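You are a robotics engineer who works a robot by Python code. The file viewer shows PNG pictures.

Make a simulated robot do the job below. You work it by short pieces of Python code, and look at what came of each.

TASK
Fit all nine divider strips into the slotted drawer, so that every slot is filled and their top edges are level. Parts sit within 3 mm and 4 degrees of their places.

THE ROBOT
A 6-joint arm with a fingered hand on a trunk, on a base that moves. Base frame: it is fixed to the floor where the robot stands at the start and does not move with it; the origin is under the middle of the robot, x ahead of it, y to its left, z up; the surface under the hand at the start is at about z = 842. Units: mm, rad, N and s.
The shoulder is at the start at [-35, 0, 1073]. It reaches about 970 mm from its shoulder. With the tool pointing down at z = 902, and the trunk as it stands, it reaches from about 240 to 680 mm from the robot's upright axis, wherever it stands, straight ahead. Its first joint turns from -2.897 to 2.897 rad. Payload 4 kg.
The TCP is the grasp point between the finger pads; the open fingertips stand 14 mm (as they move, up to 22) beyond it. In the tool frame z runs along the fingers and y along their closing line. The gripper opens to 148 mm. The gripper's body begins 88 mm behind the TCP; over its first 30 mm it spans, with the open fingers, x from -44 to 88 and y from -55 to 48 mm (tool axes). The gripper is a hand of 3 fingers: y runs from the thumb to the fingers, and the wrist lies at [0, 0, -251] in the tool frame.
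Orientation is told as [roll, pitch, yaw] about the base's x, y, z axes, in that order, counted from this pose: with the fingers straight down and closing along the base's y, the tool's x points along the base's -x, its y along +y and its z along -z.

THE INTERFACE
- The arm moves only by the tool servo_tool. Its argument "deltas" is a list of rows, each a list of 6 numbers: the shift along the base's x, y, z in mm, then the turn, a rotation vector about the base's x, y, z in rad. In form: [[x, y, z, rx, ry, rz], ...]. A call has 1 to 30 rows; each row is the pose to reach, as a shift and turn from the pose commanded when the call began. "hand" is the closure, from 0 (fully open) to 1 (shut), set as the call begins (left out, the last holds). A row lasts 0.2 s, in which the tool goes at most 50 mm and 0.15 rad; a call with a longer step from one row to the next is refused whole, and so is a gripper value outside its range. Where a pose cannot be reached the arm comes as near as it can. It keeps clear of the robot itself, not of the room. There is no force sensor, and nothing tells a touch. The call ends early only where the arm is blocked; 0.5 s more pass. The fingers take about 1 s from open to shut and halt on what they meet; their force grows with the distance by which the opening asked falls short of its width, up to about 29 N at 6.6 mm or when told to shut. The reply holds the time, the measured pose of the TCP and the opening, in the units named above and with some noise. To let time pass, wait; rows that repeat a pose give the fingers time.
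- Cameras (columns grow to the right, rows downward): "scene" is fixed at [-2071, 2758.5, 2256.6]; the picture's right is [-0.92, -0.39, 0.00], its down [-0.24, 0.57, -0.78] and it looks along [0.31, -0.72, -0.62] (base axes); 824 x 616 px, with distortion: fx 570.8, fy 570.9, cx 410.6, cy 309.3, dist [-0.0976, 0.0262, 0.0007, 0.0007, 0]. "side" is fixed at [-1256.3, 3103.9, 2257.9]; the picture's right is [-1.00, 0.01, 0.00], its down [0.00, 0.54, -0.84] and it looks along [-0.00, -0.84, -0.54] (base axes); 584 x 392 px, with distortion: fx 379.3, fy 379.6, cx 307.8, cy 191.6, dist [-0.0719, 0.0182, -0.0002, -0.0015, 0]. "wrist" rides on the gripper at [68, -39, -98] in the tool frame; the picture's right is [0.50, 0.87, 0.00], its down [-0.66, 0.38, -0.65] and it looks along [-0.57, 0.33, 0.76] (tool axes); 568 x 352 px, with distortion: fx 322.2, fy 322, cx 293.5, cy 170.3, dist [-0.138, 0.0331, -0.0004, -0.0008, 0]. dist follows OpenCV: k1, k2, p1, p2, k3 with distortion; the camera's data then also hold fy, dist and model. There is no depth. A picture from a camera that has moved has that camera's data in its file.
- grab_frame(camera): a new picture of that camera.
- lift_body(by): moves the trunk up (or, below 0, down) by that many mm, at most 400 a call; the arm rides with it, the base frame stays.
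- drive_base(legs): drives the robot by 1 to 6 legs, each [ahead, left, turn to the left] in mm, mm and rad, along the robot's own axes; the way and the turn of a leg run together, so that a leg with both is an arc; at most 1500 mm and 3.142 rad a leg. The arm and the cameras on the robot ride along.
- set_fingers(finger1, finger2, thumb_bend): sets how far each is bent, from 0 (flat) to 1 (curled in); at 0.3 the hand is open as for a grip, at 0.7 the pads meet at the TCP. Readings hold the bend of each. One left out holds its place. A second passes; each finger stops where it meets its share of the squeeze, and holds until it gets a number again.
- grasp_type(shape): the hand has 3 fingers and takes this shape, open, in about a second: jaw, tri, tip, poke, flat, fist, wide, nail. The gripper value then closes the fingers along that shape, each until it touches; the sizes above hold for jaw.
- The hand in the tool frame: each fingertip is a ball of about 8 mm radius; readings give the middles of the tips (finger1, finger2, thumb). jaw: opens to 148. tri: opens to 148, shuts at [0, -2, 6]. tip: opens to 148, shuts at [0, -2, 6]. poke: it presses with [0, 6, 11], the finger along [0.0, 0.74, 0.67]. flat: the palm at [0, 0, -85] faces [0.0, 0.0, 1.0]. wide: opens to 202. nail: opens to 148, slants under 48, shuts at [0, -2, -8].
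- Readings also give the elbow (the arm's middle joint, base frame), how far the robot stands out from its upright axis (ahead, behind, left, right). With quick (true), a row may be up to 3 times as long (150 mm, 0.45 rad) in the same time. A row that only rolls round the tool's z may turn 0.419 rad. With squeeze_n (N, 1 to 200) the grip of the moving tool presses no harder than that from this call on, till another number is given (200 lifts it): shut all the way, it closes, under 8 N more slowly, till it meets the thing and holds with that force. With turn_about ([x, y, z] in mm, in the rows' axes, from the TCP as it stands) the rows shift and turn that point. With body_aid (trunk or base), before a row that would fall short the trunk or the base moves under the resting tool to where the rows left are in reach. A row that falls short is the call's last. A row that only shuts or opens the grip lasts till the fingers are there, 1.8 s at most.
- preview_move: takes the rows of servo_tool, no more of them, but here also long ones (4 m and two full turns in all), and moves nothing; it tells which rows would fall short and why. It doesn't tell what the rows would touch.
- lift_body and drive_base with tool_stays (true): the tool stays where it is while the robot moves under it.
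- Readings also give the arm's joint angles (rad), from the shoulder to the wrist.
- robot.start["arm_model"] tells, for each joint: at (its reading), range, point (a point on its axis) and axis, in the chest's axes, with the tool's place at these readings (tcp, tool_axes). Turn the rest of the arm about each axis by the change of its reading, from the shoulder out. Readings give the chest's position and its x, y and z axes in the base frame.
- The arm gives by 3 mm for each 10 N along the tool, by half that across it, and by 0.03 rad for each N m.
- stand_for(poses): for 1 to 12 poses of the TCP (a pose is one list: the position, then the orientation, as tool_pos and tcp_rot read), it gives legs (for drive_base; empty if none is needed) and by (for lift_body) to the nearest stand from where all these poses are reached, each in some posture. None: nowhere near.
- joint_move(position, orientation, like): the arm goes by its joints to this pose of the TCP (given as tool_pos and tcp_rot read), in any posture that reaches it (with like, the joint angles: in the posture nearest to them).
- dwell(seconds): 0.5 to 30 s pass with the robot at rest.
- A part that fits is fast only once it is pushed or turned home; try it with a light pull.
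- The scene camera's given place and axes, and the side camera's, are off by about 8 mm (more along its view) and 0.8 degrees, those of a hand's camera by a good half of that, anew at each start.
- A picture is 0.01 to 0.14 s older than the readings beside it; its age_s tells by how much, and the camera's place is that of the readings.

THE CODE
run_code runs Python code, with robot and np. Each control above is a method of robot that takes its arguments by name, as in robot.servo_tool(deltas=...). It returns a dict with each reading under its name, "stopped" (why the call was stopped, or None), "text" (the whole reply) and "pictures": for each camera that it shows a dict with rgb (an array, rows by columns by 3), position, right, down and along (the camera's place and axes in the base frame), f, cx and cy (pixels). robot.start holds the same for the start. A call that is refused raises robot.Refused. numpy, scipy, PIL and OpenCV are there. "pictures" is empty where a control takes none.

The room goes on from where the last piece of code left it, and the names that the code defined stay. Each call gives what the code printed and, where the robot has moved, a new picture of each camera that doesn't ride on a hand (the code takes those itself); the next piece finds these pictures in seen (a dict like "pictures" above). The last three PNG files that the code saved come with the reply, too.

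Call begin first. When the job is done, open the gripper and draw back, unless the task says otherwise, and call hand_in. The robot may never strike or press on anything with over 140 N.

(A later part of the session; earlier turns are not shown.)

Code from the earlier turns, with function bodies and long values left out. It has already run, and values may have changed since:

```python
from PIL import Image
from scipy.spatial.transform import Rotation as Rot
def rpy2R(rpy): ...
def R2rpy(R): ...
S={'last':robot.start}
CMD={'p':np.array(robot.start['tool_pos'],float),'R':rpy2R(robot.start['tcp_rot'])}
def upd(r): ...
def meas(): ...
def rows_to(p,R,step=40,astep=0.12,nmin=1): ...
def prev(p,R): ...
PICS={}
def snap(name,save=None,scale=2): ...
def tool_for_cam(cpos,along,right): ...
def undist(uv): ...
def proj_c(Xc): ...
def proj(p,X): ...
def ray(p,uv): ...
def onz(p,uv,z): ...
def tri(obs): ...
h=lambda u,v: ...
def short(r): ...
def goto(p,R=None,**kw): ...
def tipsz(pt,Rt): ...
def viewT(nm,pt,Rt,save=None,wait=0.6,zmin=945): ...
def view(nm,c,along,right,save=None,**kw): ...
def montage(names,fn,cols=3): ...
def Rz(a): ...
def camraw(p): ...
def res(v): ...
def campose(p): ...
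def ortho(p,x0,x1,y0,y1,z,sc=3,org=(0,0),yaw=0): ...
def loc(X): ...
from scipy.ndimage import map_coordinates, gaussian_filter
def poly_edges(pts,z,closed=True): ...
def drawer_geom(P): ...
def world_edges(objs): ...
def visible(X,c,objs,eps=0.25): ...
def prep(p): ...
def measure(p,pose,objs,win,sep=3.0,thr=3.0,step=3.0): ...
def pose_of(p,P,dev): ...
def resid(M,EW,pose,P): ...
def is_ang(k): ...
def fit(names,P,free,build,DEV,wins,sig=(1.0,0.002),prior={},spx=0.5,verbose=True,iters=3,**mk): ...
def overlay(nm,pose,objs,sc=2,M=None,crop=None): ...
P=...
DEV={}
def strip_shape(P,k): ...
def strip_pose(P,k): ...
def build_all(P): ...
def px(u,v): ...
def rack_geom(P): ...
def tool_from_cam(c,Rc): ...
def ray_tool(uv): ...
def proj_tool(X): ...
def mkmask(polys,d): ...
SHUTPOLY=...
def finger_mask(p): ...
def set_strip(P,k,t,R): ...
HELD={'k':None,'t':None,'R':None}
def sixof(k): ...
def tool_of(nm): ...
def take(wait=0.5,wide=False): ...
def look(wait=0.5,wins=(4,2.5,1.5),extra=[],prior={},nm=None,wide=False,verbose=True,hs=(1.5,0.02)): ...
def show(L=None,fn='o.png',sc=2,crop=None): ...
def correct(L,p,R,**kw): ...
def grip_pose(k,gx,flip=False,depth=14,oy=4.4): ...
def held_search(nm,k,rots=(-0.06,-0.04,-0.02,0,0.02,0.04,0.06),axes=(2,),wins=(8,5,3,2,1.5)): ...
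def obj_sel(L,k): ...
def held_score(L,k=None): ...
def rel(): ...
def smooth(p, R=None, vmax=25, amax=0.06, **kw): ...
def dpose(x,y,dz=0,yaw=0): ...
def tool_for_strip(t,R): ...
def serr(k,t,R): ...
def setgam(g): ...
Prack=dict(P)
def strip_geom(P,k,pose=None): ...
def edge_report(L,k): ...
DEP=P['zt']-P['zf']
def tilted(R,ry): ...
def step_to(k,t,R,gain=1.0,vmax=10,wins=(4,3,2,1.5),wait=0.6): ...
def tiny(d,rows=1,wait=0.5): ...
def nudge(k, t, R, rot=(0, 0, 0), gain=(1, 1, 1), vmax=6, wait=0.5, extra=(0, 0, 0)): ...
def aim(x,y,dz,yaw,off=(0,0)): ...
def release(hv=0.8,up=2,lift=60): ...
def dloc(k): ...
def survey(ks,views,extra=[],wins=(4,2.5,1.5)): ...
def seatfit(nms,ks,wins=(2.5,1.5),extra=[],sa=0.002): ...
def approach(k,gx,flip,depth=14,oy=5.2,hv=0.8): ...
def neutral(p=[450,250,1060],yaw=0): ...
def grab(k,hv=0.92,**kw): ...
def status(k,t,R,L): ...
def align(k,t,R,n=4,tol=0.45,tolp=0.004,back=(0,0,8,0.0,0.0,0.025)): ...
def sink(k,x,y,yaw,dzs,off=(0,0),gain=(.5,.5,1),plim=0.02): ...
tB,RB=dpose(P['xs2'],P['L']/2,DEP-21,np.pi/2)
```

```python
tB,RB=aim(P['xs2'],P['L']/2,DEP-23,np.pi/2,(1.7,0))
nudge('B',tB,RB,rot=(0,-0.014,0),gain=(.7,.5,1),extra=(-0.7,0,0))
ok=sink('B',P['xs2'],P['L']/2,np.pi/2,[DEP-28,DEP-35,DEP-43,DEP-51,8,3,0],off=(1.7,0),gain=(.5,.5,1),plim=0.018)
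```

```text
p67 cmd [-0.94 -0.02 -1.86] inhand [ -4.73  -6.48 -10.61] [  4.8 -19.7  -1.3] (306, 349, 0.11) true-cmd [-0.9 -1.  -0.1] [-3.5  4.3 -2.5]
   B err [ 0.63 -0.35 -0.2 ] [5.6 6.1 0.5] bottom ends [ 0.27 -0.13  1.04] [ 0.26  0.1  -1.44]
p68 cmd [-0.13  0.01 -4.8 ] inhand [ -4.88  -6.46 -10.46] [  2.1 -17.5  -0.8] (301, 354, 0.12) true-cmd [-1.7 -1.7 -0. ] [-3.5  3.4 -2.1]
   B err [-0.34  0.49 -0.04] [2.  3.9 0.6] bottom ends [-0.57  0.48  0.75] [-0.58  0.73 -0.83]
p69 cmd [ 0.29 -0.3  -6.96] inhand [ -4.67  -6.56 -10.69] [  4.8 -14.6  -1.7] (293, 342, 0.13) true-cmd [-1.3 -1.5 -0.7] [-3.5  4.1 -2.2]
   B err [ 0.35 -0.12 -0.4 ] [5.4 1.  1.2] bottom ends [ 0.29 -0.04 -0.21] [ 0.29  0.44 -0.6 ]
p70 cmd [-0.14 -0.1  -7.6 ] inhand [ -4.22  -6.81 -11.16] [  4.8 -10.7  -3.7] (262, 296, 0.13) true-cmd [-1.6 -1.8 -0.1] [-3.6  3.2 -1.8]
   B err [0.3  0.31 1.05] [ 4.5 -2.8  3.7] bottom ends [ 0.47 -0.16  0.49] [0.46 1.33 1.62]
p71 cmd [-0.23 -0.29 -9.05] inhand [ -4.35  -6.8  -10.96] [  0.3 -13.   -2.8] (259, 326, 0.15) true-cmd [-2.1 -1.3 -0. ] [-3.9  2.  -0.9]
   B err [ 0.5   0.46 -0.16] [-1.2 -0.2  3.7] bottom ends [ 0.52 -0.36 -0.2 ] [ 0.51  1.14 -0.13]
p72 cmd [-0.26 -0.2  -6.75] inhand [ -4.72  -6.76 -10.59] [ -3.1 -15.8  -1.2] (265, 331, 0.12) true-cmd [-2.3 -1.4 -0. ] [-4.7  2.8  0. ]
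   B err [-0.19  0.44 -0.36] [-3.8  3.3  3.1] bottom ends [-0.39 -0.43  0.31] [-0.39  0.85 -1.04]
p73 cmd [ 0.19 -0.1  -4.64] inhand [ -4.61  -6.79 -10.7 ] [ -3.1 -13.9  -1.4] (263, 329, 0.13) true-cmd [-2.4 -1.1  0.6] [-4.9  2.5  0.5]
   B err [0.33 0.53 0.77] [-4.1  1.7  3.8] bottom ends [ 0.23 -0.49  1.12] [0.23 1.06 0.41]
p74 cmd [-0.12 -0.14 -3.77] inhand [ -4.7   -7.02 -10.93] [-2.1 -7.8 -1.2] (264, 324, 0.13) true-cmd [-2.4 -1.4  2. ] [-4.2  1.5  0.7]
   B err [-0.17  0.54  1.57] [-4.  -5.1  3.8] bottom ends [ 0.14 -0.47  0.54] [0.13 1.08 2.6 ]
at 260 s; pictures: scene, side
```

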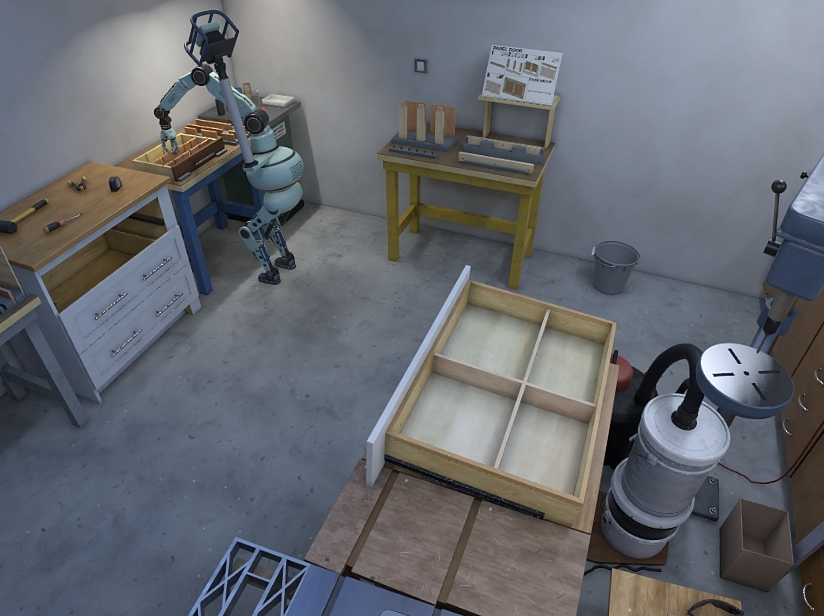

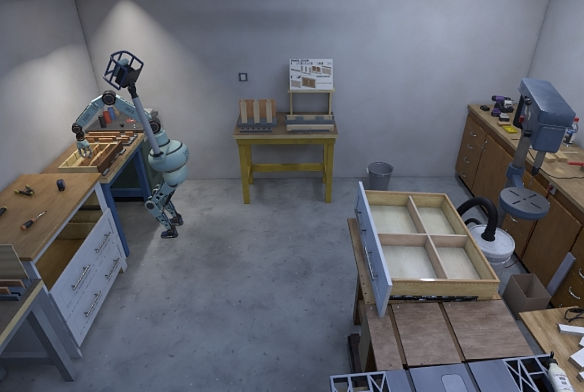

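```python
tB,RB=aim(P['xs2'],P['L']/2,0,np.pi/2,(1.7,0))
nudge('B',tB,RB,gain=(0,0,0),extra=(0,0,-2))
release(up=3,lift=80)
smooth(CMD['p']+[-30,0,60],vmax=40)
upd(robot.grasp_type(shape='wide'))
nms=[]
for pt,Rt in [([440,470,1020],[0,0,-1.571]),([480,420,1030],[0,0,-2.9]),([400,330,1030],[0,0,0])]:
    smooth(pt,rpy2R(Rt),vmax=45,amax=0.14); nms.append(take(0.6,wide=True))
P['B_y']-=1.7;P['B_z']=889.3;P['B_rx']=0;P['B_ry']=0
n2,out=survey(['B'],[([440,300,1170],[0,0,-1]),([440,490,1170],[0,0,-1])])
nms+=n2
out=seatfit(nms,['A','B'],wins=(4,2.5,1.5),sa=0.01)
Image.fromarray(np.vstack([overlay(n,pose_of(PICS[n],P,DEV[n]),build_all(P)) for n in nms[2:4]])).save('o.png')
```

```text
p75 cmd [ 0.  0. -2.] inhand [ -4.74  -7.13 -11.17] [-1.8 -8.1 -1.1] (263, 337, 0.15) true-cmd [-2.3 -1.4  3.7] [-3.9  1.1  1.1]
   B err [-0.14  0.57  1.57] [-4.2 -5.1  4. ] bottom ends [ 0.16 -0.5   0.55] [0.16 1.13 2.6 ]
w 29.1 [[18.8, 11.2, 5.7], [-19.6, 11.9, 6.6], [-0.2, -23.4, 6.4]]
win 4 n 3356 med|r| 0.11 >1px 0.051
win 2.5 n 3345 med|r| 0.105 >1px 0.038
win 1.5 n 3342 med|r| 0.106 >1px 0.035
B in drawer: x 162.54 y 200.05 top 889.15 yaw -0.0 roll 3.4 pitch 3.3 mrad
win 4 n 8859 med|r| 0.109 >1px 0.056
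win 2.5 n 8804 med|r| 0.105 >1px 0.04
win 1.5 n 8744 med|r| 0.102 >1px 0.035
A in drawer: x 68.42 y 199.69 top 889.16 yaw 0.3 roll 21.6 pitch 0.1 mrad
B in drawer: x 162.44 y 199.96 top 889.32 yaw 0.4 roll 1.1 pitch -0.1 mrad
at 286 s; pictures: scene, side, o.png
```

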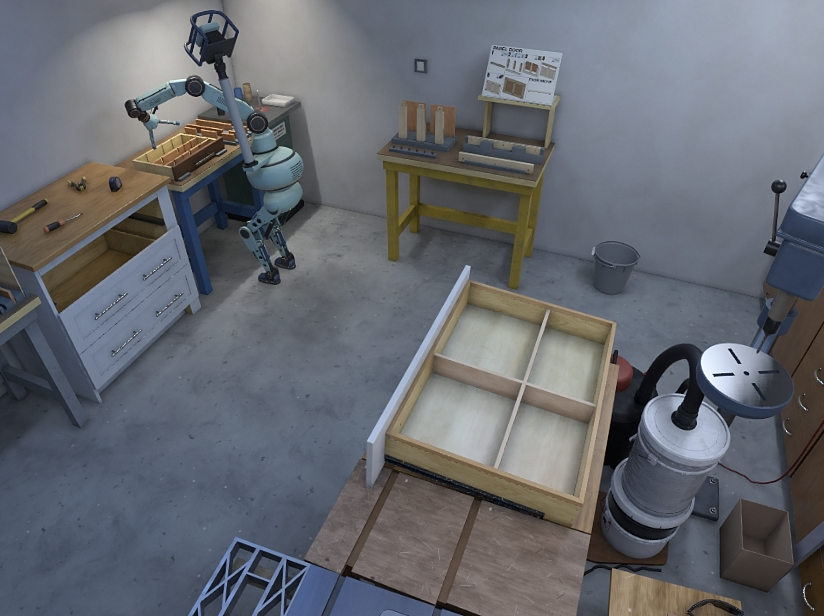

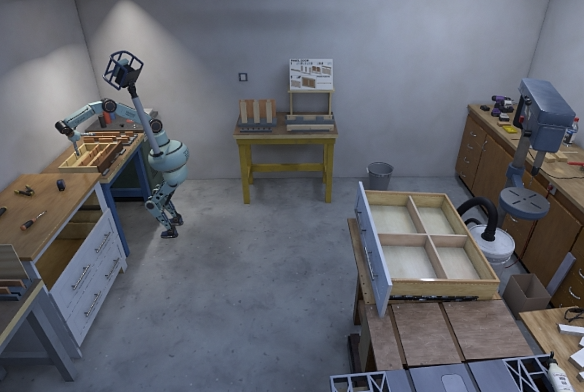

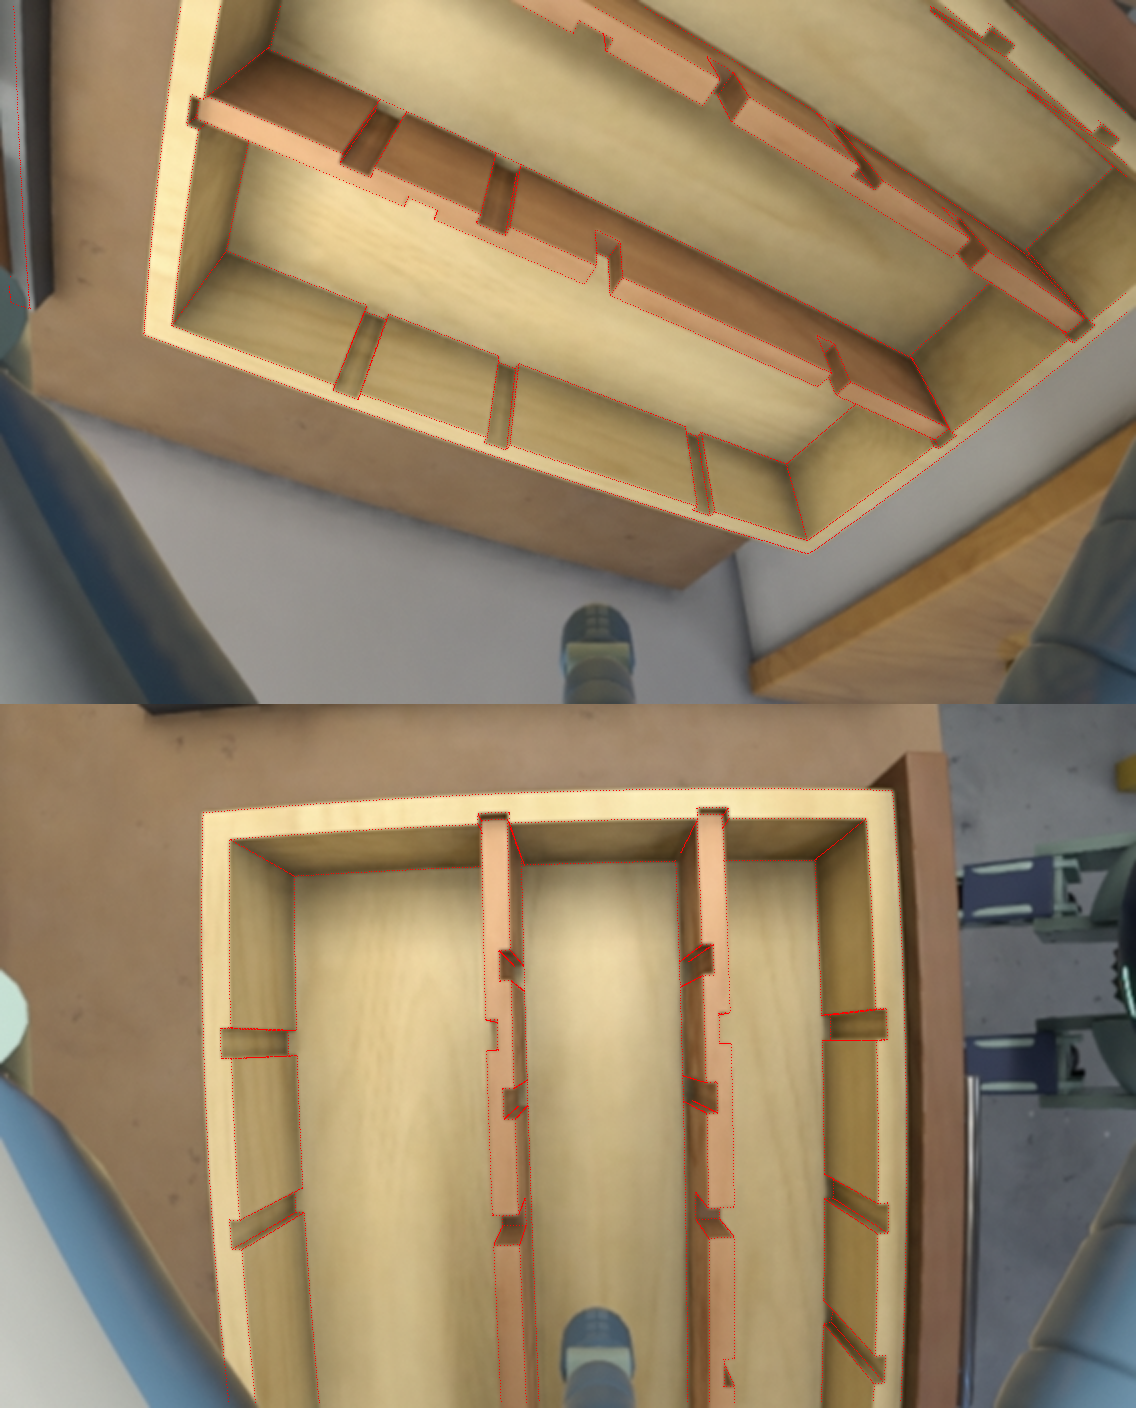

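```python
P['A_rx']=0;P['A_ry']=0;P['B_rx']=0;P['B_ry']=0
pr={k+s:(0,0.0005) for k in 'AB' for s in ('_rx','_ry')}
out=fit(nms,P,[q for k in 'AB' for q in sixof(k)],build_all,DEV,(1.5,1.5),sig=(0.7,0.0012),prior=pr,iters=2,step=2.0); dloc('A');dloc('B')
SV1=list(nms); Pfix=dict(P)
Q=dict(P); DV=dict(DEV)
def noW(k):
    def b(P):
        o=build_all(P)
        for x in o:
            if x['name']==k: x['w']=x['w']*1e-3
        return o
    return b
out=fit(['p75'],Q,[],noW('B'),DV,[3,3],sig=(.7,.0012),step=2.0)
print(DV['p75'],DEV['p75'])
edge_report(dict(nm='p75',out=out),'B')
Image.fromarray(overlay('p75',pose_of(PICS['p75'],P,DV['p75']),build_all(P),3,None,(60,460,0,352))).save('o.png')
```

```text
win 1.5 n 8565 med|r| 0.1 >1px 0.03
win 1.5 n 8572 med|r| 0.1 >1px 0.031
A in drawer: x 68.46 y 199.65 top 889.21 yaw 0.6 roll 0.4 pitch -0.0 mrad
B in drawer: x 162.43 y 199.96 top 889.33 yaw 0.4 roll 0.2 pitch -0.1 mrad
win 3 n 1002 med|r| 0.254 >1px 0.106
win 3 n 1009 med|r| 0.255 >1px 0.108
[-0.76196506 -0.55737077 -1.21994372  0.00198681 -0.00114905  0.00072596] [-0.88495971 -0.70405176 -1.57071529  0.00036375 -0.00341544  0.00214707]
[-204, -6, 0, -117, -6, 0] 17 uv [177. 322.] n [0.8 0.6] r [0.26, 0.27, 0.28, 0.28] w 0.0
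[-117, -6, 0, -117, -1, 0] 1 uv [188. 303.] n [ 0.3 -1. ] r [-0.05] w 0.0
[-117, -1, 0, -103, -1, 0] 2 uv [187. 298.] n [0.8 0.6] r [0.34, 0.35] w 0.0
[-103, -6, 0, -32, -6, 0] 30 uv [226. 262.] n [0.8 0.6] r [0.42, -0.11, -0.03, -0.03] w 0.0
[-32, -6, 0, -32, 6, 0] 6 uv [241. 226.] n [ 0.3 -0.9] r [-0.12, -0.09, -0.04, -0.11] w 0.0
[-32, 6, 0, -74, 6, 0] 19 uv [214. 241.] n [-0.8 -0.6] r [-0.67, -0.64, -0.63, -0.61] w 0.0
[-74, 1, 0, -87, 1, 0] 2 uv [202. 273.] n [-0.8 -0.6] r [-0.51, -0.54] w 0.0
[-87, 1, 0, -87, 6, 0] 1 uv [193. 279.] n [ 0.3 -1. ] r [-0.25] w 0.0
[-87, 6, 0, -133, 6, 0] 11 uv [179. 290.] n [-0.8 -0.6] r [-0.52, -0.53, -0.47, -0.51] w 0.0
[-146, 1, 0, -146, 6, 0] 1 uv [166. 317.] n [ 0.3 -1. ] r [-0.03] w 0.0
[-117, -6, 0, -117, -6, -60] 2 uv [193. 299.] n [1.  0.2] r [0.22, 0.22] w 0.0
[-32, -6, 0, -32, -6, -30] 7 uv [254. 219.] n [1.  0.1] r [-0.03, -0.05, 0.05, -0.04] w 0.0
[-32, 6, 0, -32, 6, -30] 15 uv [231. 201.] n [1.  0.2] r [0.77, 0.75, 0.76, 0.74] w 0.0
[-74, 6, 0, -74, 6, -60] 28 uv [205. 227.] n [1.  0.2] r [0.39, 0.45, 0.36, 0.44] w 0.0
[-87, 6, 0, -87, 6, -60] 30 uv [197. 242.] n [1.  0.3] r [0.54, 0.63, 0.49, 0.39] w 0.0
[-18, -6, 0, 108, -6, 0] 45 uv [390.  61.] n [0.8 0.6] r [0.1, 1.48, 1.59, -0.18] w 0.0
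[108, 6, 0, -18, 6, 0] 86 uv [315.  99.] n [-0.8 -0.6] r [1.3, 0.5, -1.62, -0.61] w 0.0
[-18, 6, 0, -18, -6, 0] 5 uv [253. 207.] n [-0.4  0.9] r [0.38, 0.43, 0.33, 0.34] w 0.0
[-18, 6, 0, -18, 6, -30] 8 uv [244. 186.] n [1.  0.2] r [0.12, 0.41, 0.39, 0.25] w 0.0
[204, 6, -60, -204, 6, -60] 58 uv [255. 121.] n [-0.9 -0.5] r [0.37, -0.68, -0.48, -0.47] w 0.0
at 286 s; pictures: o.png
```

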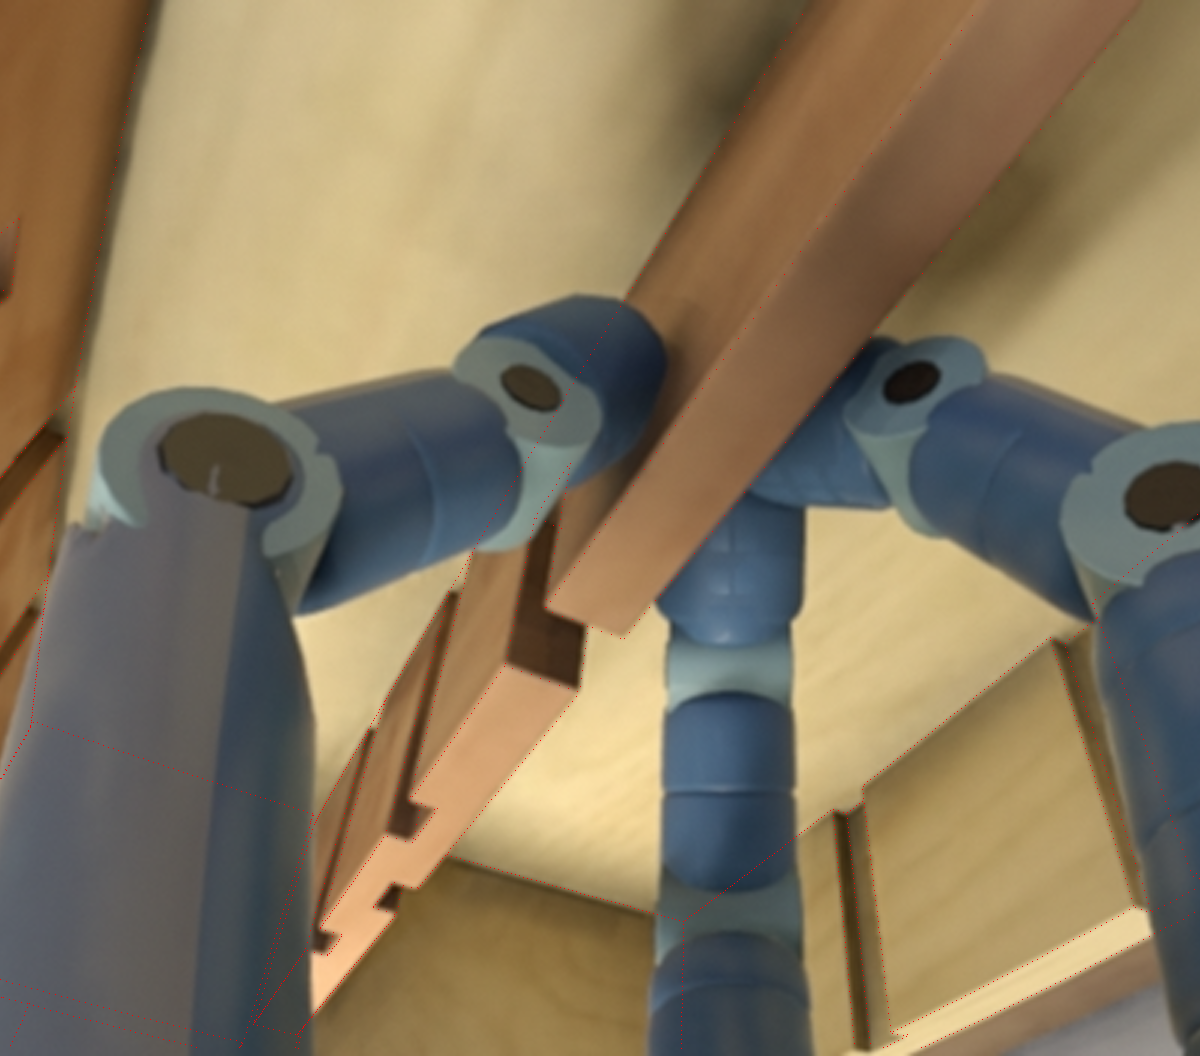

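```python
src=open('fitlib.py').read()
src=src.replace("verbose=True,iters=3,**mk):","verbose=True,iters=3,pen=None,**mk):")
src=src.replace("            dx=-np.linalg.solve(H,g)\n","""            if pen is not None:
                e0=pen(P,DEV[nms[0]]); Jp=np.zeros((len(e0),N))
                for j,k in enumerate(free):
                    hh=1e-5 if is_ang(k) else 1e-3; Q=dict(P); Q[k]+=hh; Jp[:,j]=(pen(Q,DEV[nms[0]])-e0)/hh
                for j in range(6):
                    hh=1e-3 if j<3 else 1e-5; dd=np.zeros(6); dd[j]=hh; Jp[:,nf+j]=(pen(P,DEV[nms[0]]+dd)-e0)/hh
                H+=Jp.T@Jp; g+=Jp.T@e0
            dx=-np.linalg.solve(H,g)
""")
open('fitlib.py','w').write(src); exec(src)
names=['c7','c8','c9','c10','c2','c4','c5']
for ch in range(3):
    for n in names:
        p=PICS[n]; p['f32']=np.stack([gaussian_filter(255*(p['rgb'][...,ch].astype(np.float32)/255)**2.2,0.6)]*3,-1)
    Q=dict(Prack); DV={n:DEV[n].copy() for n in names}
    out=fit(names,Q,['fs','bias'],build_all,DV,[2],sig=(1e-3,1e-6),iters=2,verbose=False) if False else None
    rs=[];A_=[]
    for n in names:
        pose=pose_of(PICS[n],Q,DEV[n]); ob=build_all(Q); M=measure(PICS[n],pose,ob,1.5); r=resid(M,world_edges(ob),pose,Q)
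        rs.append(r); A_.append(np.c_[((M['uv']-[293.5,170.3])*M['n']).sum(1)/250,M['sg'],M['n']])
    r=np.concatenate(rs);A_=np.concatenate(A_); ok=np.abs(r)<0.8
    print(ch,np.linalg.lstsq(A_[ok],r[ok],rcond=None)[0].round(3),np.median(np.abs(r)).round(3))
setgam(2.2)
```

```text
0 [ 0.009 -0.025  0.007  0.004] 0.058
1 [-0.023 -0.03  -0.004 -0.009] 0.061
2 [-0.056 -0.023 -0.014 -0.026] 0.077
at 286 s; pictures: none, as the robot has not moved
```

```python
P['Th']=P['T']
def strip_geom(P,k,pose=None):
    Q=P
    if k==HELD['k']: Q=dict(P); Q['T']=P['Th']
    E,B,w=strip_shape(Q,k); t,R=pose if pose is not None else strip_pose(P,k)
    d=np.abs(E[:,1]-E[:,0]); w=w*np.where(d[:,1]>8,2.5 if k==HELD['k'] else 1.5,np.where(d[:,0]>20,0.8,1.3))
    if k!=HELD['k']: w=w*np.where((E[:,:,2]<-P['H']+.1).all(1),0.3,1)
    return dict(name=k,R=R,t=t,E=E,B=B,w=w)
def look(wait=0.5,wins=(4,2.5,1.5),extra=[],prior={},nm=None,wide=False,verbose=True,hs=(1.5,0.02),sray=0.12):
    if nm is None: nm=take(wait,wide)
    k=HELD['k']; free=list(extra); pr=dict(prior); pen=None
    if k:
        pt,Rt=tool_of(nm); set_strip(P,k,pt+Rt@HELD['t'],Rt@HELD['R']); free+=sixof(k)+['Th']; pr['Th']=(P['T']+.1,0.15)
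        for q in sixof(k): pr.setdefault(q,hs[1] if is_ang(q) else hs[0])
        if HELD.get('gs') is not None:
            def pen(Q,dev):
                pt,Rt=tool_from_cam(*pose_of(PICS[nm],Q,dev)); t,R=strip_pose(Q,k)
                d=Rt.T@(t+R@HELD['gs']-pt)-HELD['gt']
                return np.array([((d[0]-d[2])/2-0.2)/sray])
    out=fit([nm],P,free,build_all,DEV,wins,sig=(0.7,0.0012),prior=pr,verbose=False,iters=2,step=2.0,pen=pen)
    pt,Rt=tool_of(nm); r=out['r'][nm]
    L=dict(nm=nm,p=pt,R=Rt,out=out)
    if verbose: print(nm,'tool',pt.round(2),R2rpy(Rt).round(4),'dev',DEV[nm][:3].round(1),(DEV[nm][3:]*1e3).round(1),'n',len(r),'med %.2f bad %.2f'%(np.median(np.abs(r)),(np.abs(r)>.7).mean()))
    if k:
        t,R=strip_pose(P,k); th=Rt.T@(t-pt); Rh=Rt.T@R
        if verbose: print('   in hand',th.round(2),'chg',(th-HELD['t']).round(2),(Rot.from_matrix(Rh@HELD['R'].T).as_rotvec()*1e3).round(1),'Th %.2f'%P['Th'],'sd',np.array([out['sd'][q]*(1e3 if is_ang(q) else 1) for q in sixof(k)]).round(2))
        HELD['t'],HELD['R']=th,Rh
    S['L']=L
    return L
def anchor(k,nm,Pq):
    pt,Rt=tool_of(nm); t,R=strip_pose(Pq,k); g=pt+Rt@[0,-5,4]
    HELD['gs']=R.T@(g-t); HELD['gt']=np.array([0,-5,4.])
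Pkeep=dict(P); DEVk={n:v.copy() for n,v in DEV.items()}
def test(k,nm,x,yaw,dz,pre,rot=0,sray=0.12):
    P.update(Pkeep)
    if k=='A':
        for q in sixof('B'): P[q]=Prack[q]
    anchor(k,pre,Prack); t,R=dpose(x,P['L']/2,dz,yaw); pt,Rt=tool_of(nm)
    HELD.update(k=k,t=Rt.T@(t-pt),R=Rt.T@R@Rot.from_rotvec([0,rot,0]).as_matrix())
    L=look(nm=nm,wins=(6,4,2.5,1.5),verbose=False,sray=sray); print(nm,sray,'Th %.2f'%P['Th'],held_score(L),end=''); serr(k,t,R)
for s in (0.12,5):
    test('B','p75',P['xs2'],np.pi/2,0,'p48',sray=s); test('B','p57',P['xs2'],np.pi/2,DEP-8,'p48',0.025,sray=s); test('B','p62',P['xs2'],np.pi/2,DEP-17,'p48',0.01,sray=s)
    test('A','p43',P['xs1'],-np.pi/2,0,'p3',sray=s); test('A','p32',P['xs1'],-np.pi/2,DEP-4,'p3',-0.015,sray=s); test('A','p36',P['xs1'],-np.pi/2,DEP-32,'p3',0.018,sray=s)
P.update(Pkeep); DEV.update(DEVk); HELD['k']=None
```

```text
p75 0.12 Th 11.55 (254, 343, 0.17)   B err [-0.21 -0.27 -0.  ] [ 0.4  1.6 -0.3] bottom ends [-0.31 -0.18  0.33] [-0.31 -0.32 -0.33]
p57 0.12 Th 11.57 (302, 351, 0.13)   B err [-1.   -0.39 -1.08] [ 3.4 30.7 -2.2] bottom ends [-2.74  0.25  5.21] [-2.93 -0.63 -7.32]
p62 0.12 Th 11.57 (307, 355, 0.12)   B err [-0.25 -0.18 -1.61] [ 2.  13.4  0.6] bottom ends [-1.04 -0.19  1.13] [-1.08  0.07 -4.35]
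p43 0.12 Th 11.50 (276, 367, 0.25)   A err [0.34 0.12 0.19] [0.5 0.2 0.1] bottom ends [0.33 0.13 0.23] [0.33 0.17 0.15]
p32 0.12 Th 11.63 (312, 369, 0.24)   A err [-0.06  0.5  -0.5 ] [  3.5 -17.4   0.3] bottom ends [ 1.01  0.66 -4.04] [0.95 0.76 3.07]
p36 0.12 Th 11.61 (296, 352, 0.2)   A err [-0.15  0.09 -0.81] [ 0.5 16.6 -1.7] bottom ends [-1.11  0.46  2.59] [-1.17 -0.21 -4.19]
p75 5 Th 11.48 (264, 340, 0.14)   B err [0.71 0.08 0.92] [-0.9 -2.6  1. ] bottom ends [ 0.87 -0.18  0.39] [0.87 0.24 1.46]
p57 5 Th 11.42 (306, 347, 0.12)   B err [0.28 0.14 0.13] [ 1.1 25.8 -0.1] bottom ends [-1.19  0.22  5.42] [-1.33  0.18 -5.12]
p62 5 Th 11.44 (307, 351, 0.1)   B err [ 0.88  0.29 -0.53] [-0.3  9.2  2.4] bottom ends [ 0.34 -0.22  1.35] [ 0.32  0.77 -2.41]
p43 5 Th 11.48 (293, 367, 0.22)   A err [ 0.02 -0.03  0.56] [0.3 2.  1.2] bottom ends [-0.09 -0.26  0.96] [-0.09  0.24  0.16]
p32 5 Th 11.59 (330, 365, 0.19)   A err [-0.45  0.34 -0.08] [  2.  -15.6   1.2] bottom ends [ 0.51  0.22 -3.25] [0.46 0.7  3.11]
p36 5 Th 11.60 (312, 352, 0.16)   A err [-0.38 -0.02 -0.53] [ 0.1 18.2 -0.8] bottom ends [-1.43  0.15  3.18] [-1.5  -0.17 -4.22]
at 286 s; pictures: none, as the robot has not moved
```

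```python
neutral([450,200,1070]); upd(robot.grasp_type(shape='jaw')); r=upd(robot.servo_tool(deltas=[[0]*6]*2,hand=0.8)); print(r['bend'],r['fingertips'])
for kw in [dict(thumb_bend=0.66),dict(thumb_bend=0.7),dict(thumb_bend=0.75),dict(thumb_bend=0.6),dict(finger1=0.62,finger2=0.62),dict(finger1=0.58,finger2=0.58),dict(finger1=0.68,finger2=0.68)]:
    r=upd(robot.set_fingers(**kw)); print(kw,r['bend'],r['fingertips'],r['width'],r['shape'])
r=upd(robot.servo_tool(deltas=[[0,0,1,0,0,0],[0]*6])); print(r['bend'],r['fingertips'])
r=upd(robot.servo_tool(deltas=[[0]*6]*2,hand=0.8)); print(r['bend'],r['fingertips'],r['shape'])
```

```text
[0.66, 0.65, 0.62] [[15.0, 9.2, 3.8], [-14.7, 8.9, 4.4], [0.2, -20.7, 5.4]]
{'thumb_bend': 0.66} [0.62, 0.62, 0.66] [[19.0, 11.0, 5.6], [-19.0, 11.5, 6.4], [-0.5, -15.2, 5.6]] 17.8 fingers
{'thumb_bend': 0.7} [0.62, 0.62, 0.7] [[19.0, 11.0, 5.6], [-19.0, 11.5, 6.4], [0.3, -8.0, 6.4]] 12.5 fingers
{'thumb_bend': 0.75} [0.62, 0.62, 0.75] [[19.0, 11.0, 5.6], [-19.0, 11.5, 6.4], [0.5, 0.9, 0.6]] 8.0 fingers
{'thumb_bend': 0.6} [0.62, 0.62, 0.6] [[19.0, 11.0, 5.6], [-19.0, 11.5, 6.4], [0.8, -25.9, 6.1]] 27.1 fingers
{'finger1': 0.62, 'finger2': 0.62} [0.62, 0.62, 0.6] [[19.0, 11.0, 5.6], [-19.0, 11.5, 6.4], [0.8, -25.9, 6.1]] 27.2 fingers
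{'finger1': 0.58, 'finger2': 0.58} [0.57, 0.57, 0.6] [[28.1, 16.8, 6.8], [-27.9, 16.3, 7.0], [0.8, -25.9, 6.1]] 35.6 fingers
{'finger1': 0.68, 'finger2': 0.68} [0.68, 0.68, 0.6] [[9.9, 6.2, 6.1], [-9.5, 7.0, 5.9], [0.8, -25.9, 6.1]] 18.7 fingers
[0.68, 0.68, 0.6] [[9.9, 6.2, 6.1], [-9.5, 7.0, 5.9], [0.8, -25.9, 6.1]]
[0.62, 0.62, 0.62] [[20.4, 10.9, 5.8], [-20.1, 11.3, 5.9], [0.0, -22.9, 6.1]] jaw
at 301 s; pictures: scene, side
```

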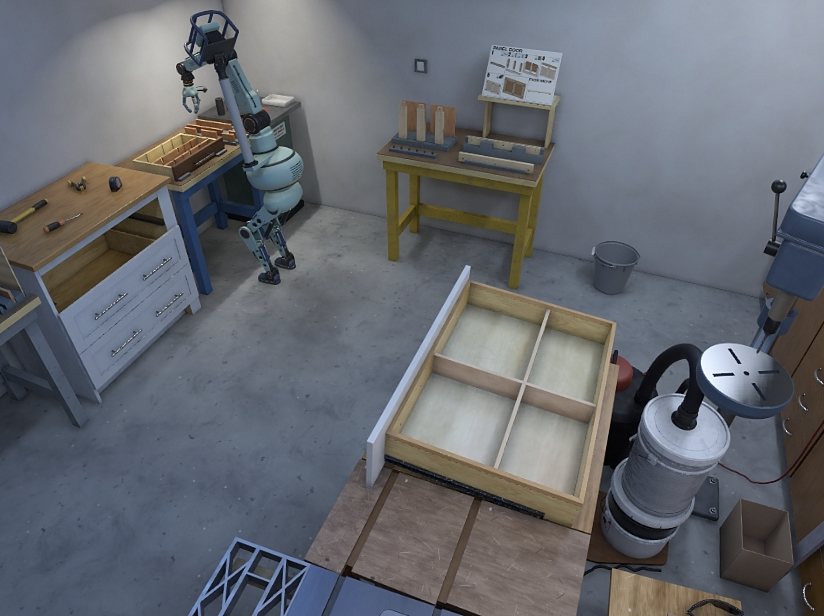

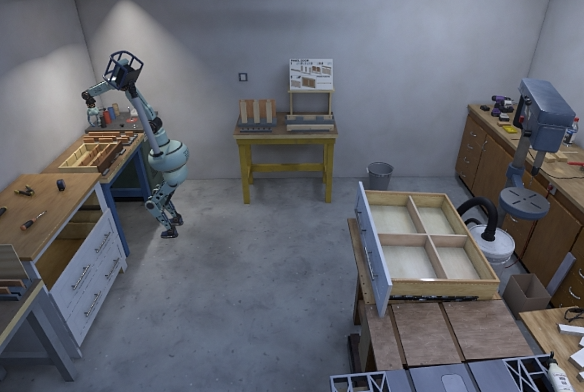

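```python
def grab2(k,tb=0.72,fb=0.62):
    anchor(k,S['L']['nm'],P)
    r=upd(robot.set_fingers(thumb_bend=tb)); print('w',r['width'],r['bend'],r['fingertips'])
    nm=take(); pt,Rt=tool_of(nm); t,R=strip_pose(P,k)
    HELD.update(k=k,t=Rt.T@(t-pt),R=Rt.T@R); HELD['R0']=HELD['R'].copy()
    return look(nm=nm,wins=(6,4,2.5,1.5))
def pose6(k): return [round(float(P[q]),4 if is_ang(q) else 2) for q in sixof(k)]
gp,gR=approach('M2',-23,False,depth=13,oy=4.6)
smooth(CMD['p']+gR@[0,-2.2,0]); L=look(); print(gR.T@(strip_pose(P,'M2')[0]-L['p']))
L=grab2('M2'); print(pose6('M2'),held_score(L)); show()
```

```text
p81 tool [528.87 -51.12 910.78] [0.0024 0.004  0.0269] dev [-0.5 -0.  -0.2] [ 0.4 -0.4  0.5] n 463 med 0.06 bad 0.00
err [-0.73 -1.49 -1.42]
p82 tool [528.6  -49.44 905.11] [0.002  0.0036 0.0265] dev [-0.3 -0.4 -1.2] [0.3 0.7 1.9] n 467 med 0.06 bad 0.00
err [-1.    0.19  0.91]
p83 tool [529.94 -49.58 881.36] [0.0016 0.0035 0.0266] dev [ 1.2  0.5 -0.7] [ 0.7 -0.7  0.4] n 497 med 0.10 bad 0.03
err [0.34 0.05 1.16]
p84 tool [530.57 -51.37 880.82] [0.0016 0.0022 0.0256] dev [0.7 2.3 0. ] [-0.4 -1.5 -0.4] n 503 med 0.13 bad 0.06
[-22.07816444  -2.83850066  -6.37591906]
w 15.1 [0.6, 0.6, 0.7] [[19.7, 15.7, 5.7], [-20.1, 17.2, 7.3], [0.1, -4.6, 4.8]]
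p85 tool [530.11 -56.61 880.92] [-0.0027  0.001   0.025 ] dev [-0.7  1.  -1.1] [-0.5  0.3  0.6] n 300 med 0.12 bad 0.09
   in hand [-23.15   4.24  -7.38] chg [-1.02  1.65 -2.05] [ 45.7  14.5 -24.7] Th 11.45 sd [ 0.62  0.4   0.38  6.44 16.29 12.55]
[553.15, -51.77, 888.26, 0.0534, -0.0514, 0.015] (30, 66, 0.56)
at 311 s; pictures: scene, side, o.png
```

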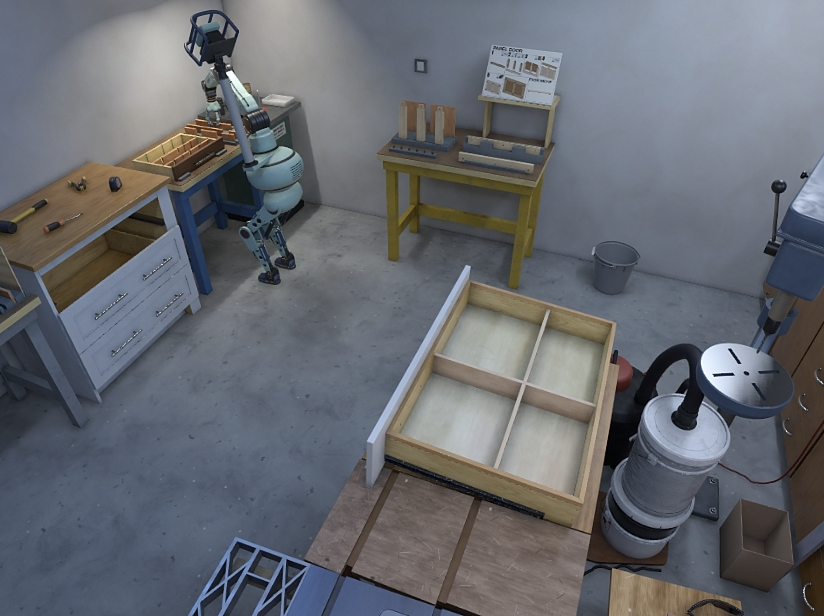

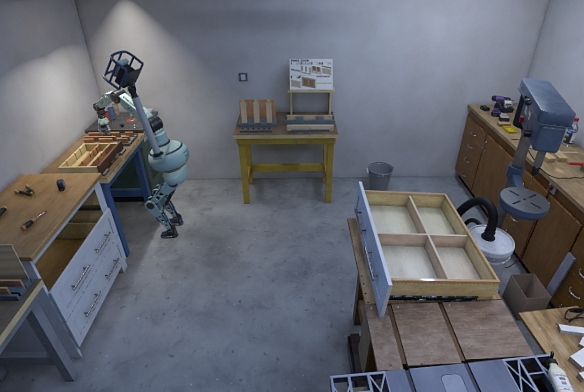

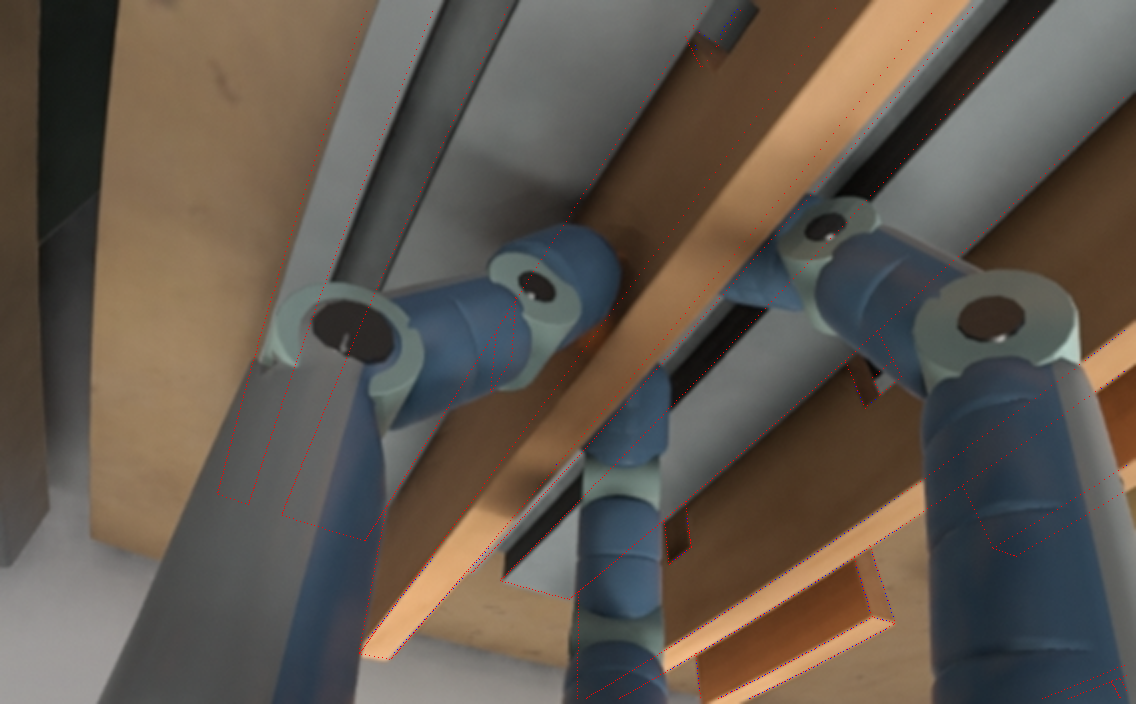

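```python
smooth(CMD['p']+gR@[0,-7,0],vmax=4)
POLY2=[[(50,352),(128,182),(134,160),(150,144),(175,140),(198,149),(243,137),(246,126),(270,112),(298,114),(311,135),(305,156),(288,175),(272,182),(262,196),(240,197),(195,218),(192,260),(178,352)],
[(284,352),(290,228),(300,207),(320,188),(333,180),(336,215),(332,260),(335,352)],
[(360,146),(400,98),(425,97),(440,108),(490,134),(520,138),(540,158),(540,182),(568,260),(568,352),(466,352),(460,200),(415,168),(400,156),(375,153)]]
MASKP=[POLY2]
def finger_mask(p):
    if isinstance(MASKP[0],np.ndarray): return MASKP[0]
    return mkmask(MASKP[0],5)
def held_search(nm,k,starts,wins=(8,5,3,2,1.5)):
    best=None; t0,R0_=HELD['t'].copy(),HELD['R'].copy(); d0=DEV[nm].copy()
    for dy,rv in starts:
        D=Rot.from_rotvec(rv).as_matrix(); piv=np.array([0,t0[1],5])
        HELD['t']=piv+D@(t0-piv)+[0,dy,0]; HELD['R']=D@R0_; DEV[nm]=d0.copy()
        L=look(nm=nm,wins=wins,verbose=False,hs=(3,0.05)); sc=held_score(L)
        if best is None or sc[0]>best[0][0]: best=(sc,HELD['t'].copy(),HELD['R'].copy(),DEV[nm].copy())
    print('best',best[0]); HELD['t'],HELD['R'],DEV[nm]=best[1:]
    return look(nm=nm,wins=(2,1.5))
HELD['R']=HELD['R0'].copy(); HELD['t']=np.array([-22.1,5,-6.4])
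nm=take(); L=held_search(nm,'M2',[(0,[0,0,0]),(2,[0,0,0]),(-2,[0,0,0]),(1,[0.06,0,0])]); print(pose6('M2'),S['last']['fingertips'],(L['p']-CMD['p']).round(1)); show()
```

```text
best (182, 208, 0.1)
p86 tool [530.16 -59.26 880.42] [0.0013 0.0019 0.0248] dev [1.5 0.1 0.5] [ 0.3 -1.6  0.6] n 443 med 0.10 bad 0.03
   in hand [-22.84   8.93  -7.32] chg [0.   0.   0.01] [ 0.1 -0.   0. ] Th 11.33 sd [0.25 0.31 0.32 1.46 2.99 2.07]
[552.79, -49.77, 887.71, 0.0294, -0.0652, 0.0043] [[19.9, 20.0, 7.1], [-19.6, 20.6, 7.4], [0.6, -2.9, 3.3]] [-1.  -1.8 -0.6]
at 313 s; pictures: scene, side, o.png
```

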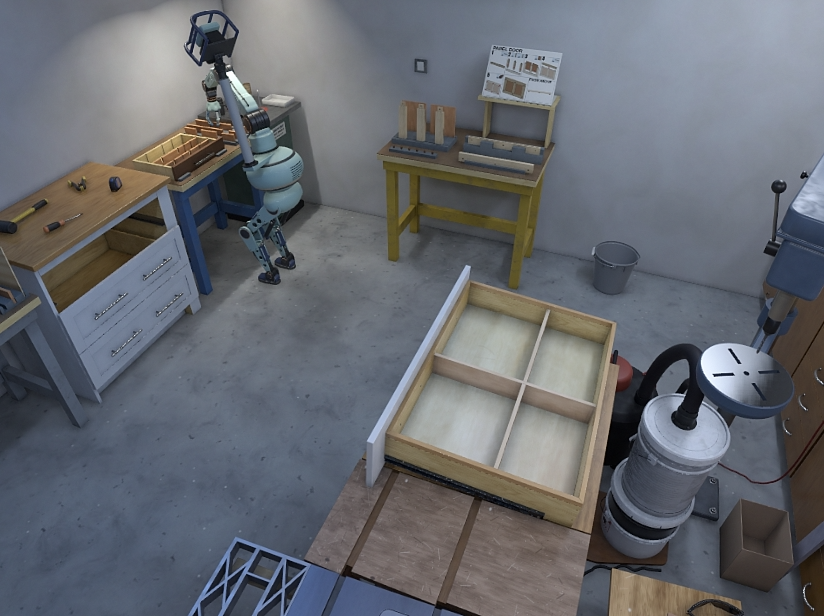

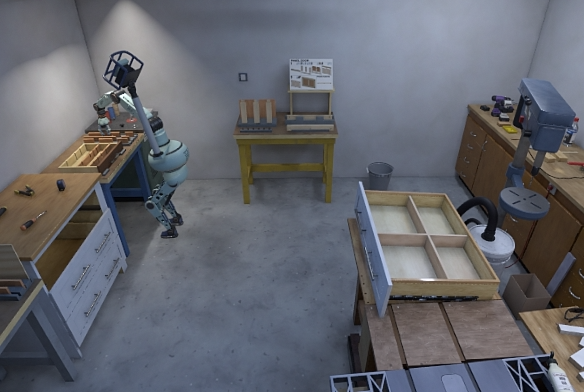

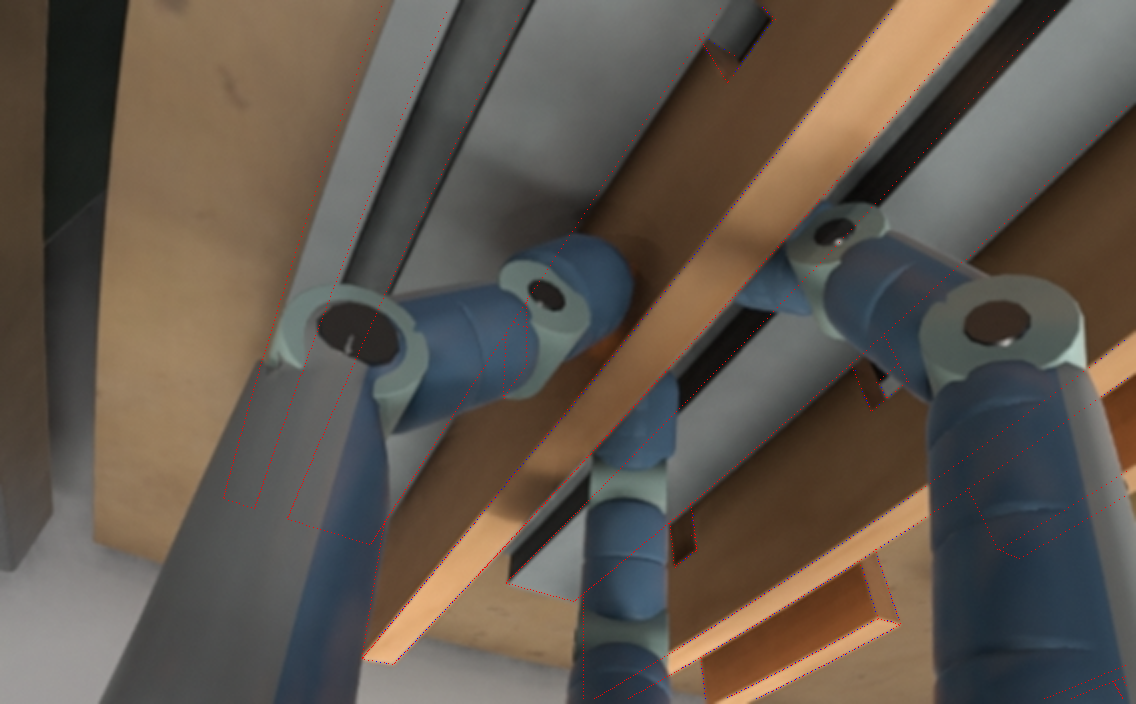

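```python
smooth(CMD['p']+gR@[0,1.5,0])
r=upd(robot.set_fingers(finger1=0.58,finger2=0.58,thumb_bend=0.64)); print(r['bend'],r['fingertips'])
HELD['k']=None; MASKP[0]=mkmask(SHUTPOLY,12)|mkmask(POLY2,12)
for q in sixof('M2'): P[q]=Prack[q]
L=look(wins=(8,5,3,1.5),extra=['M2_x','M2_y','M2_rx','M2_yaw'],prior={'M2_x':0.5,'M2_y':2,'M2_rx':0.03,'M2_yaw':0.004}); print(pose6('M2'), gR.T@(strip_pose(P,'M2')[0]-L['p']))
show()
```

```text
[0.57, 0.57, 0.64] [[26.9, 17.6, 6.1], [-27.2, 17.3, 6.0], [-0.4, -19.7, 6.3]]
p87 tool [530.45 -56.88 881.28] [0.0001 0.0013 0.0253] dev [0.4 0.2 0.2] [-0.2  0.2 -0. ] n 348 med 0.07 bad 0.01
[552.79, -53.79, 887.2, 0.0272, 0.003, 0.0] [-22.41751289   2.47391637  -5.92425616]
at 315 s; pictures: scene, side, o.png
```

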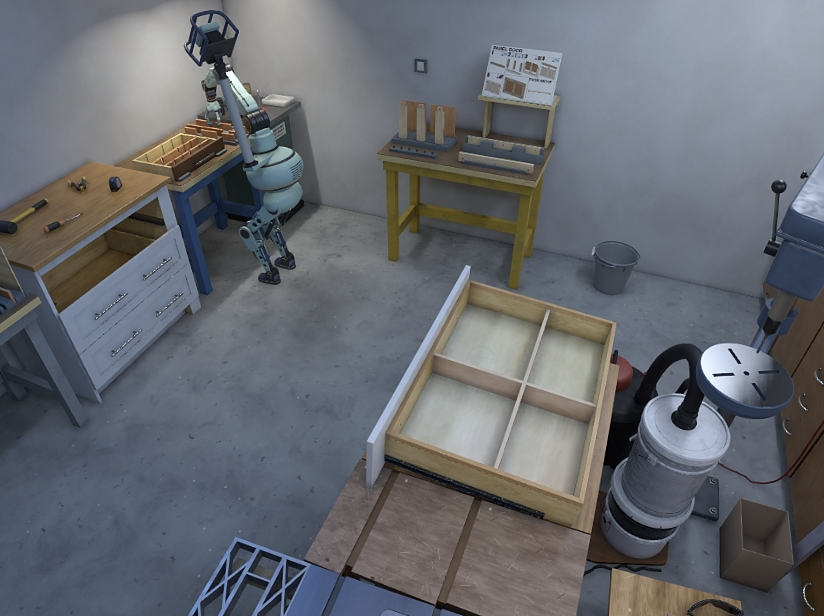

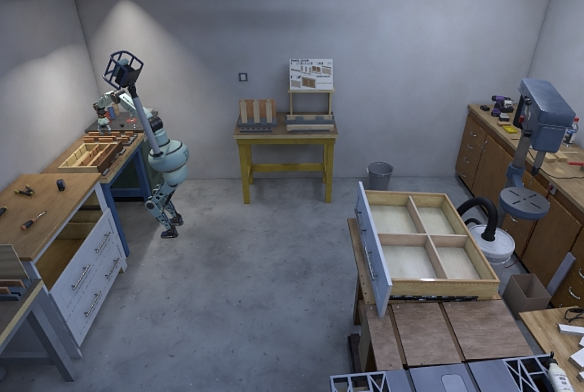

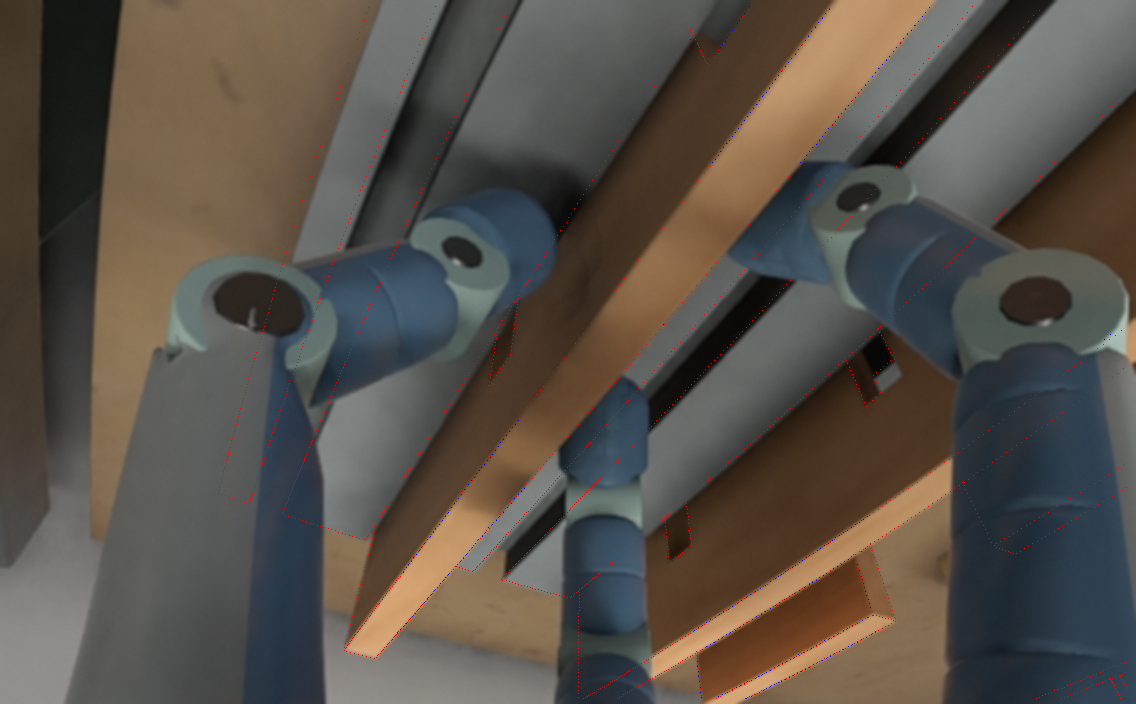

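```python
smooth(CMD['p']+gR@[0,1.2,1.8]); L=look(); print(gR.T@(strip_pose(P,'M2')[0]-L['p']),(L['p']-CMD['p']).round(1))
def grab2(k,tb=0.695,fb=0.665):
    anchor(k,S['L']['nm'],P)
    r=upd(robot.set_fingers(thumb_bend=tb,finger1=fb,finger2=fb)); print('w',r['width'],r['bend'],r['fingertips'])
    nm=take(); pt,Rt=tool_of(nm); t,R=strip_pose(P,k)
    HELD.update(k=k,t=Rt.T@(t-pt),R=Rt.T@R); HELD['R0']=HELD['R'].copy()
    L=look(nm=nm,wins=(8,6,4,2.5,1.5),hs=(2,0.04)); print(pose6(k),held_score(L),(L['p']-CMD['p']).round(1)); return L
MASKP[0]=mkmask(SHUTPOLY,6)|mkmask(POLY2,6)
L=grab2('M2'); show()
```

```text
p88 tool [531.1  -55.67 878.77] [-0.0006  0.0019  0.0258] dev [-0.9 -0.2 -0.2] [ 1.   0.2 -1.4] n 336 med 0.07 bad 0.01
[-21.73414526   1.28423932  -8.42906284] [-0.  -0.9 -0.5]
w 9.6 [0.67, 0.67, 0.69] [[11.5, 9.2, 6.0], [-10.5, 9.0, 4.8], [0.8, -13.1, 7.6]]
p89 tool [530.93 -54.69 878.58] [0.0002 0.0022 0.0247] dev [ 0.6  0.  -0.5] [ 0.2 -0.4  0.2] n 406 med 0.09 bad 0.01
   in hand [-21.77  -3.21  -9.19] chg [ 0.11 -3.78 -0.8 ] [-64.1   2.2  -0.5] Th 11.27 sd [0.37 0.31 0.34 2.28 5.04 4.95]
[552.8, -57.36, 887.72, 0.0275, 0.0673, 0.0009] (200, 203, 0.1) [-0.2  0.1 -0.7]
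at 318 s; pictures: scene, side, o.png
```

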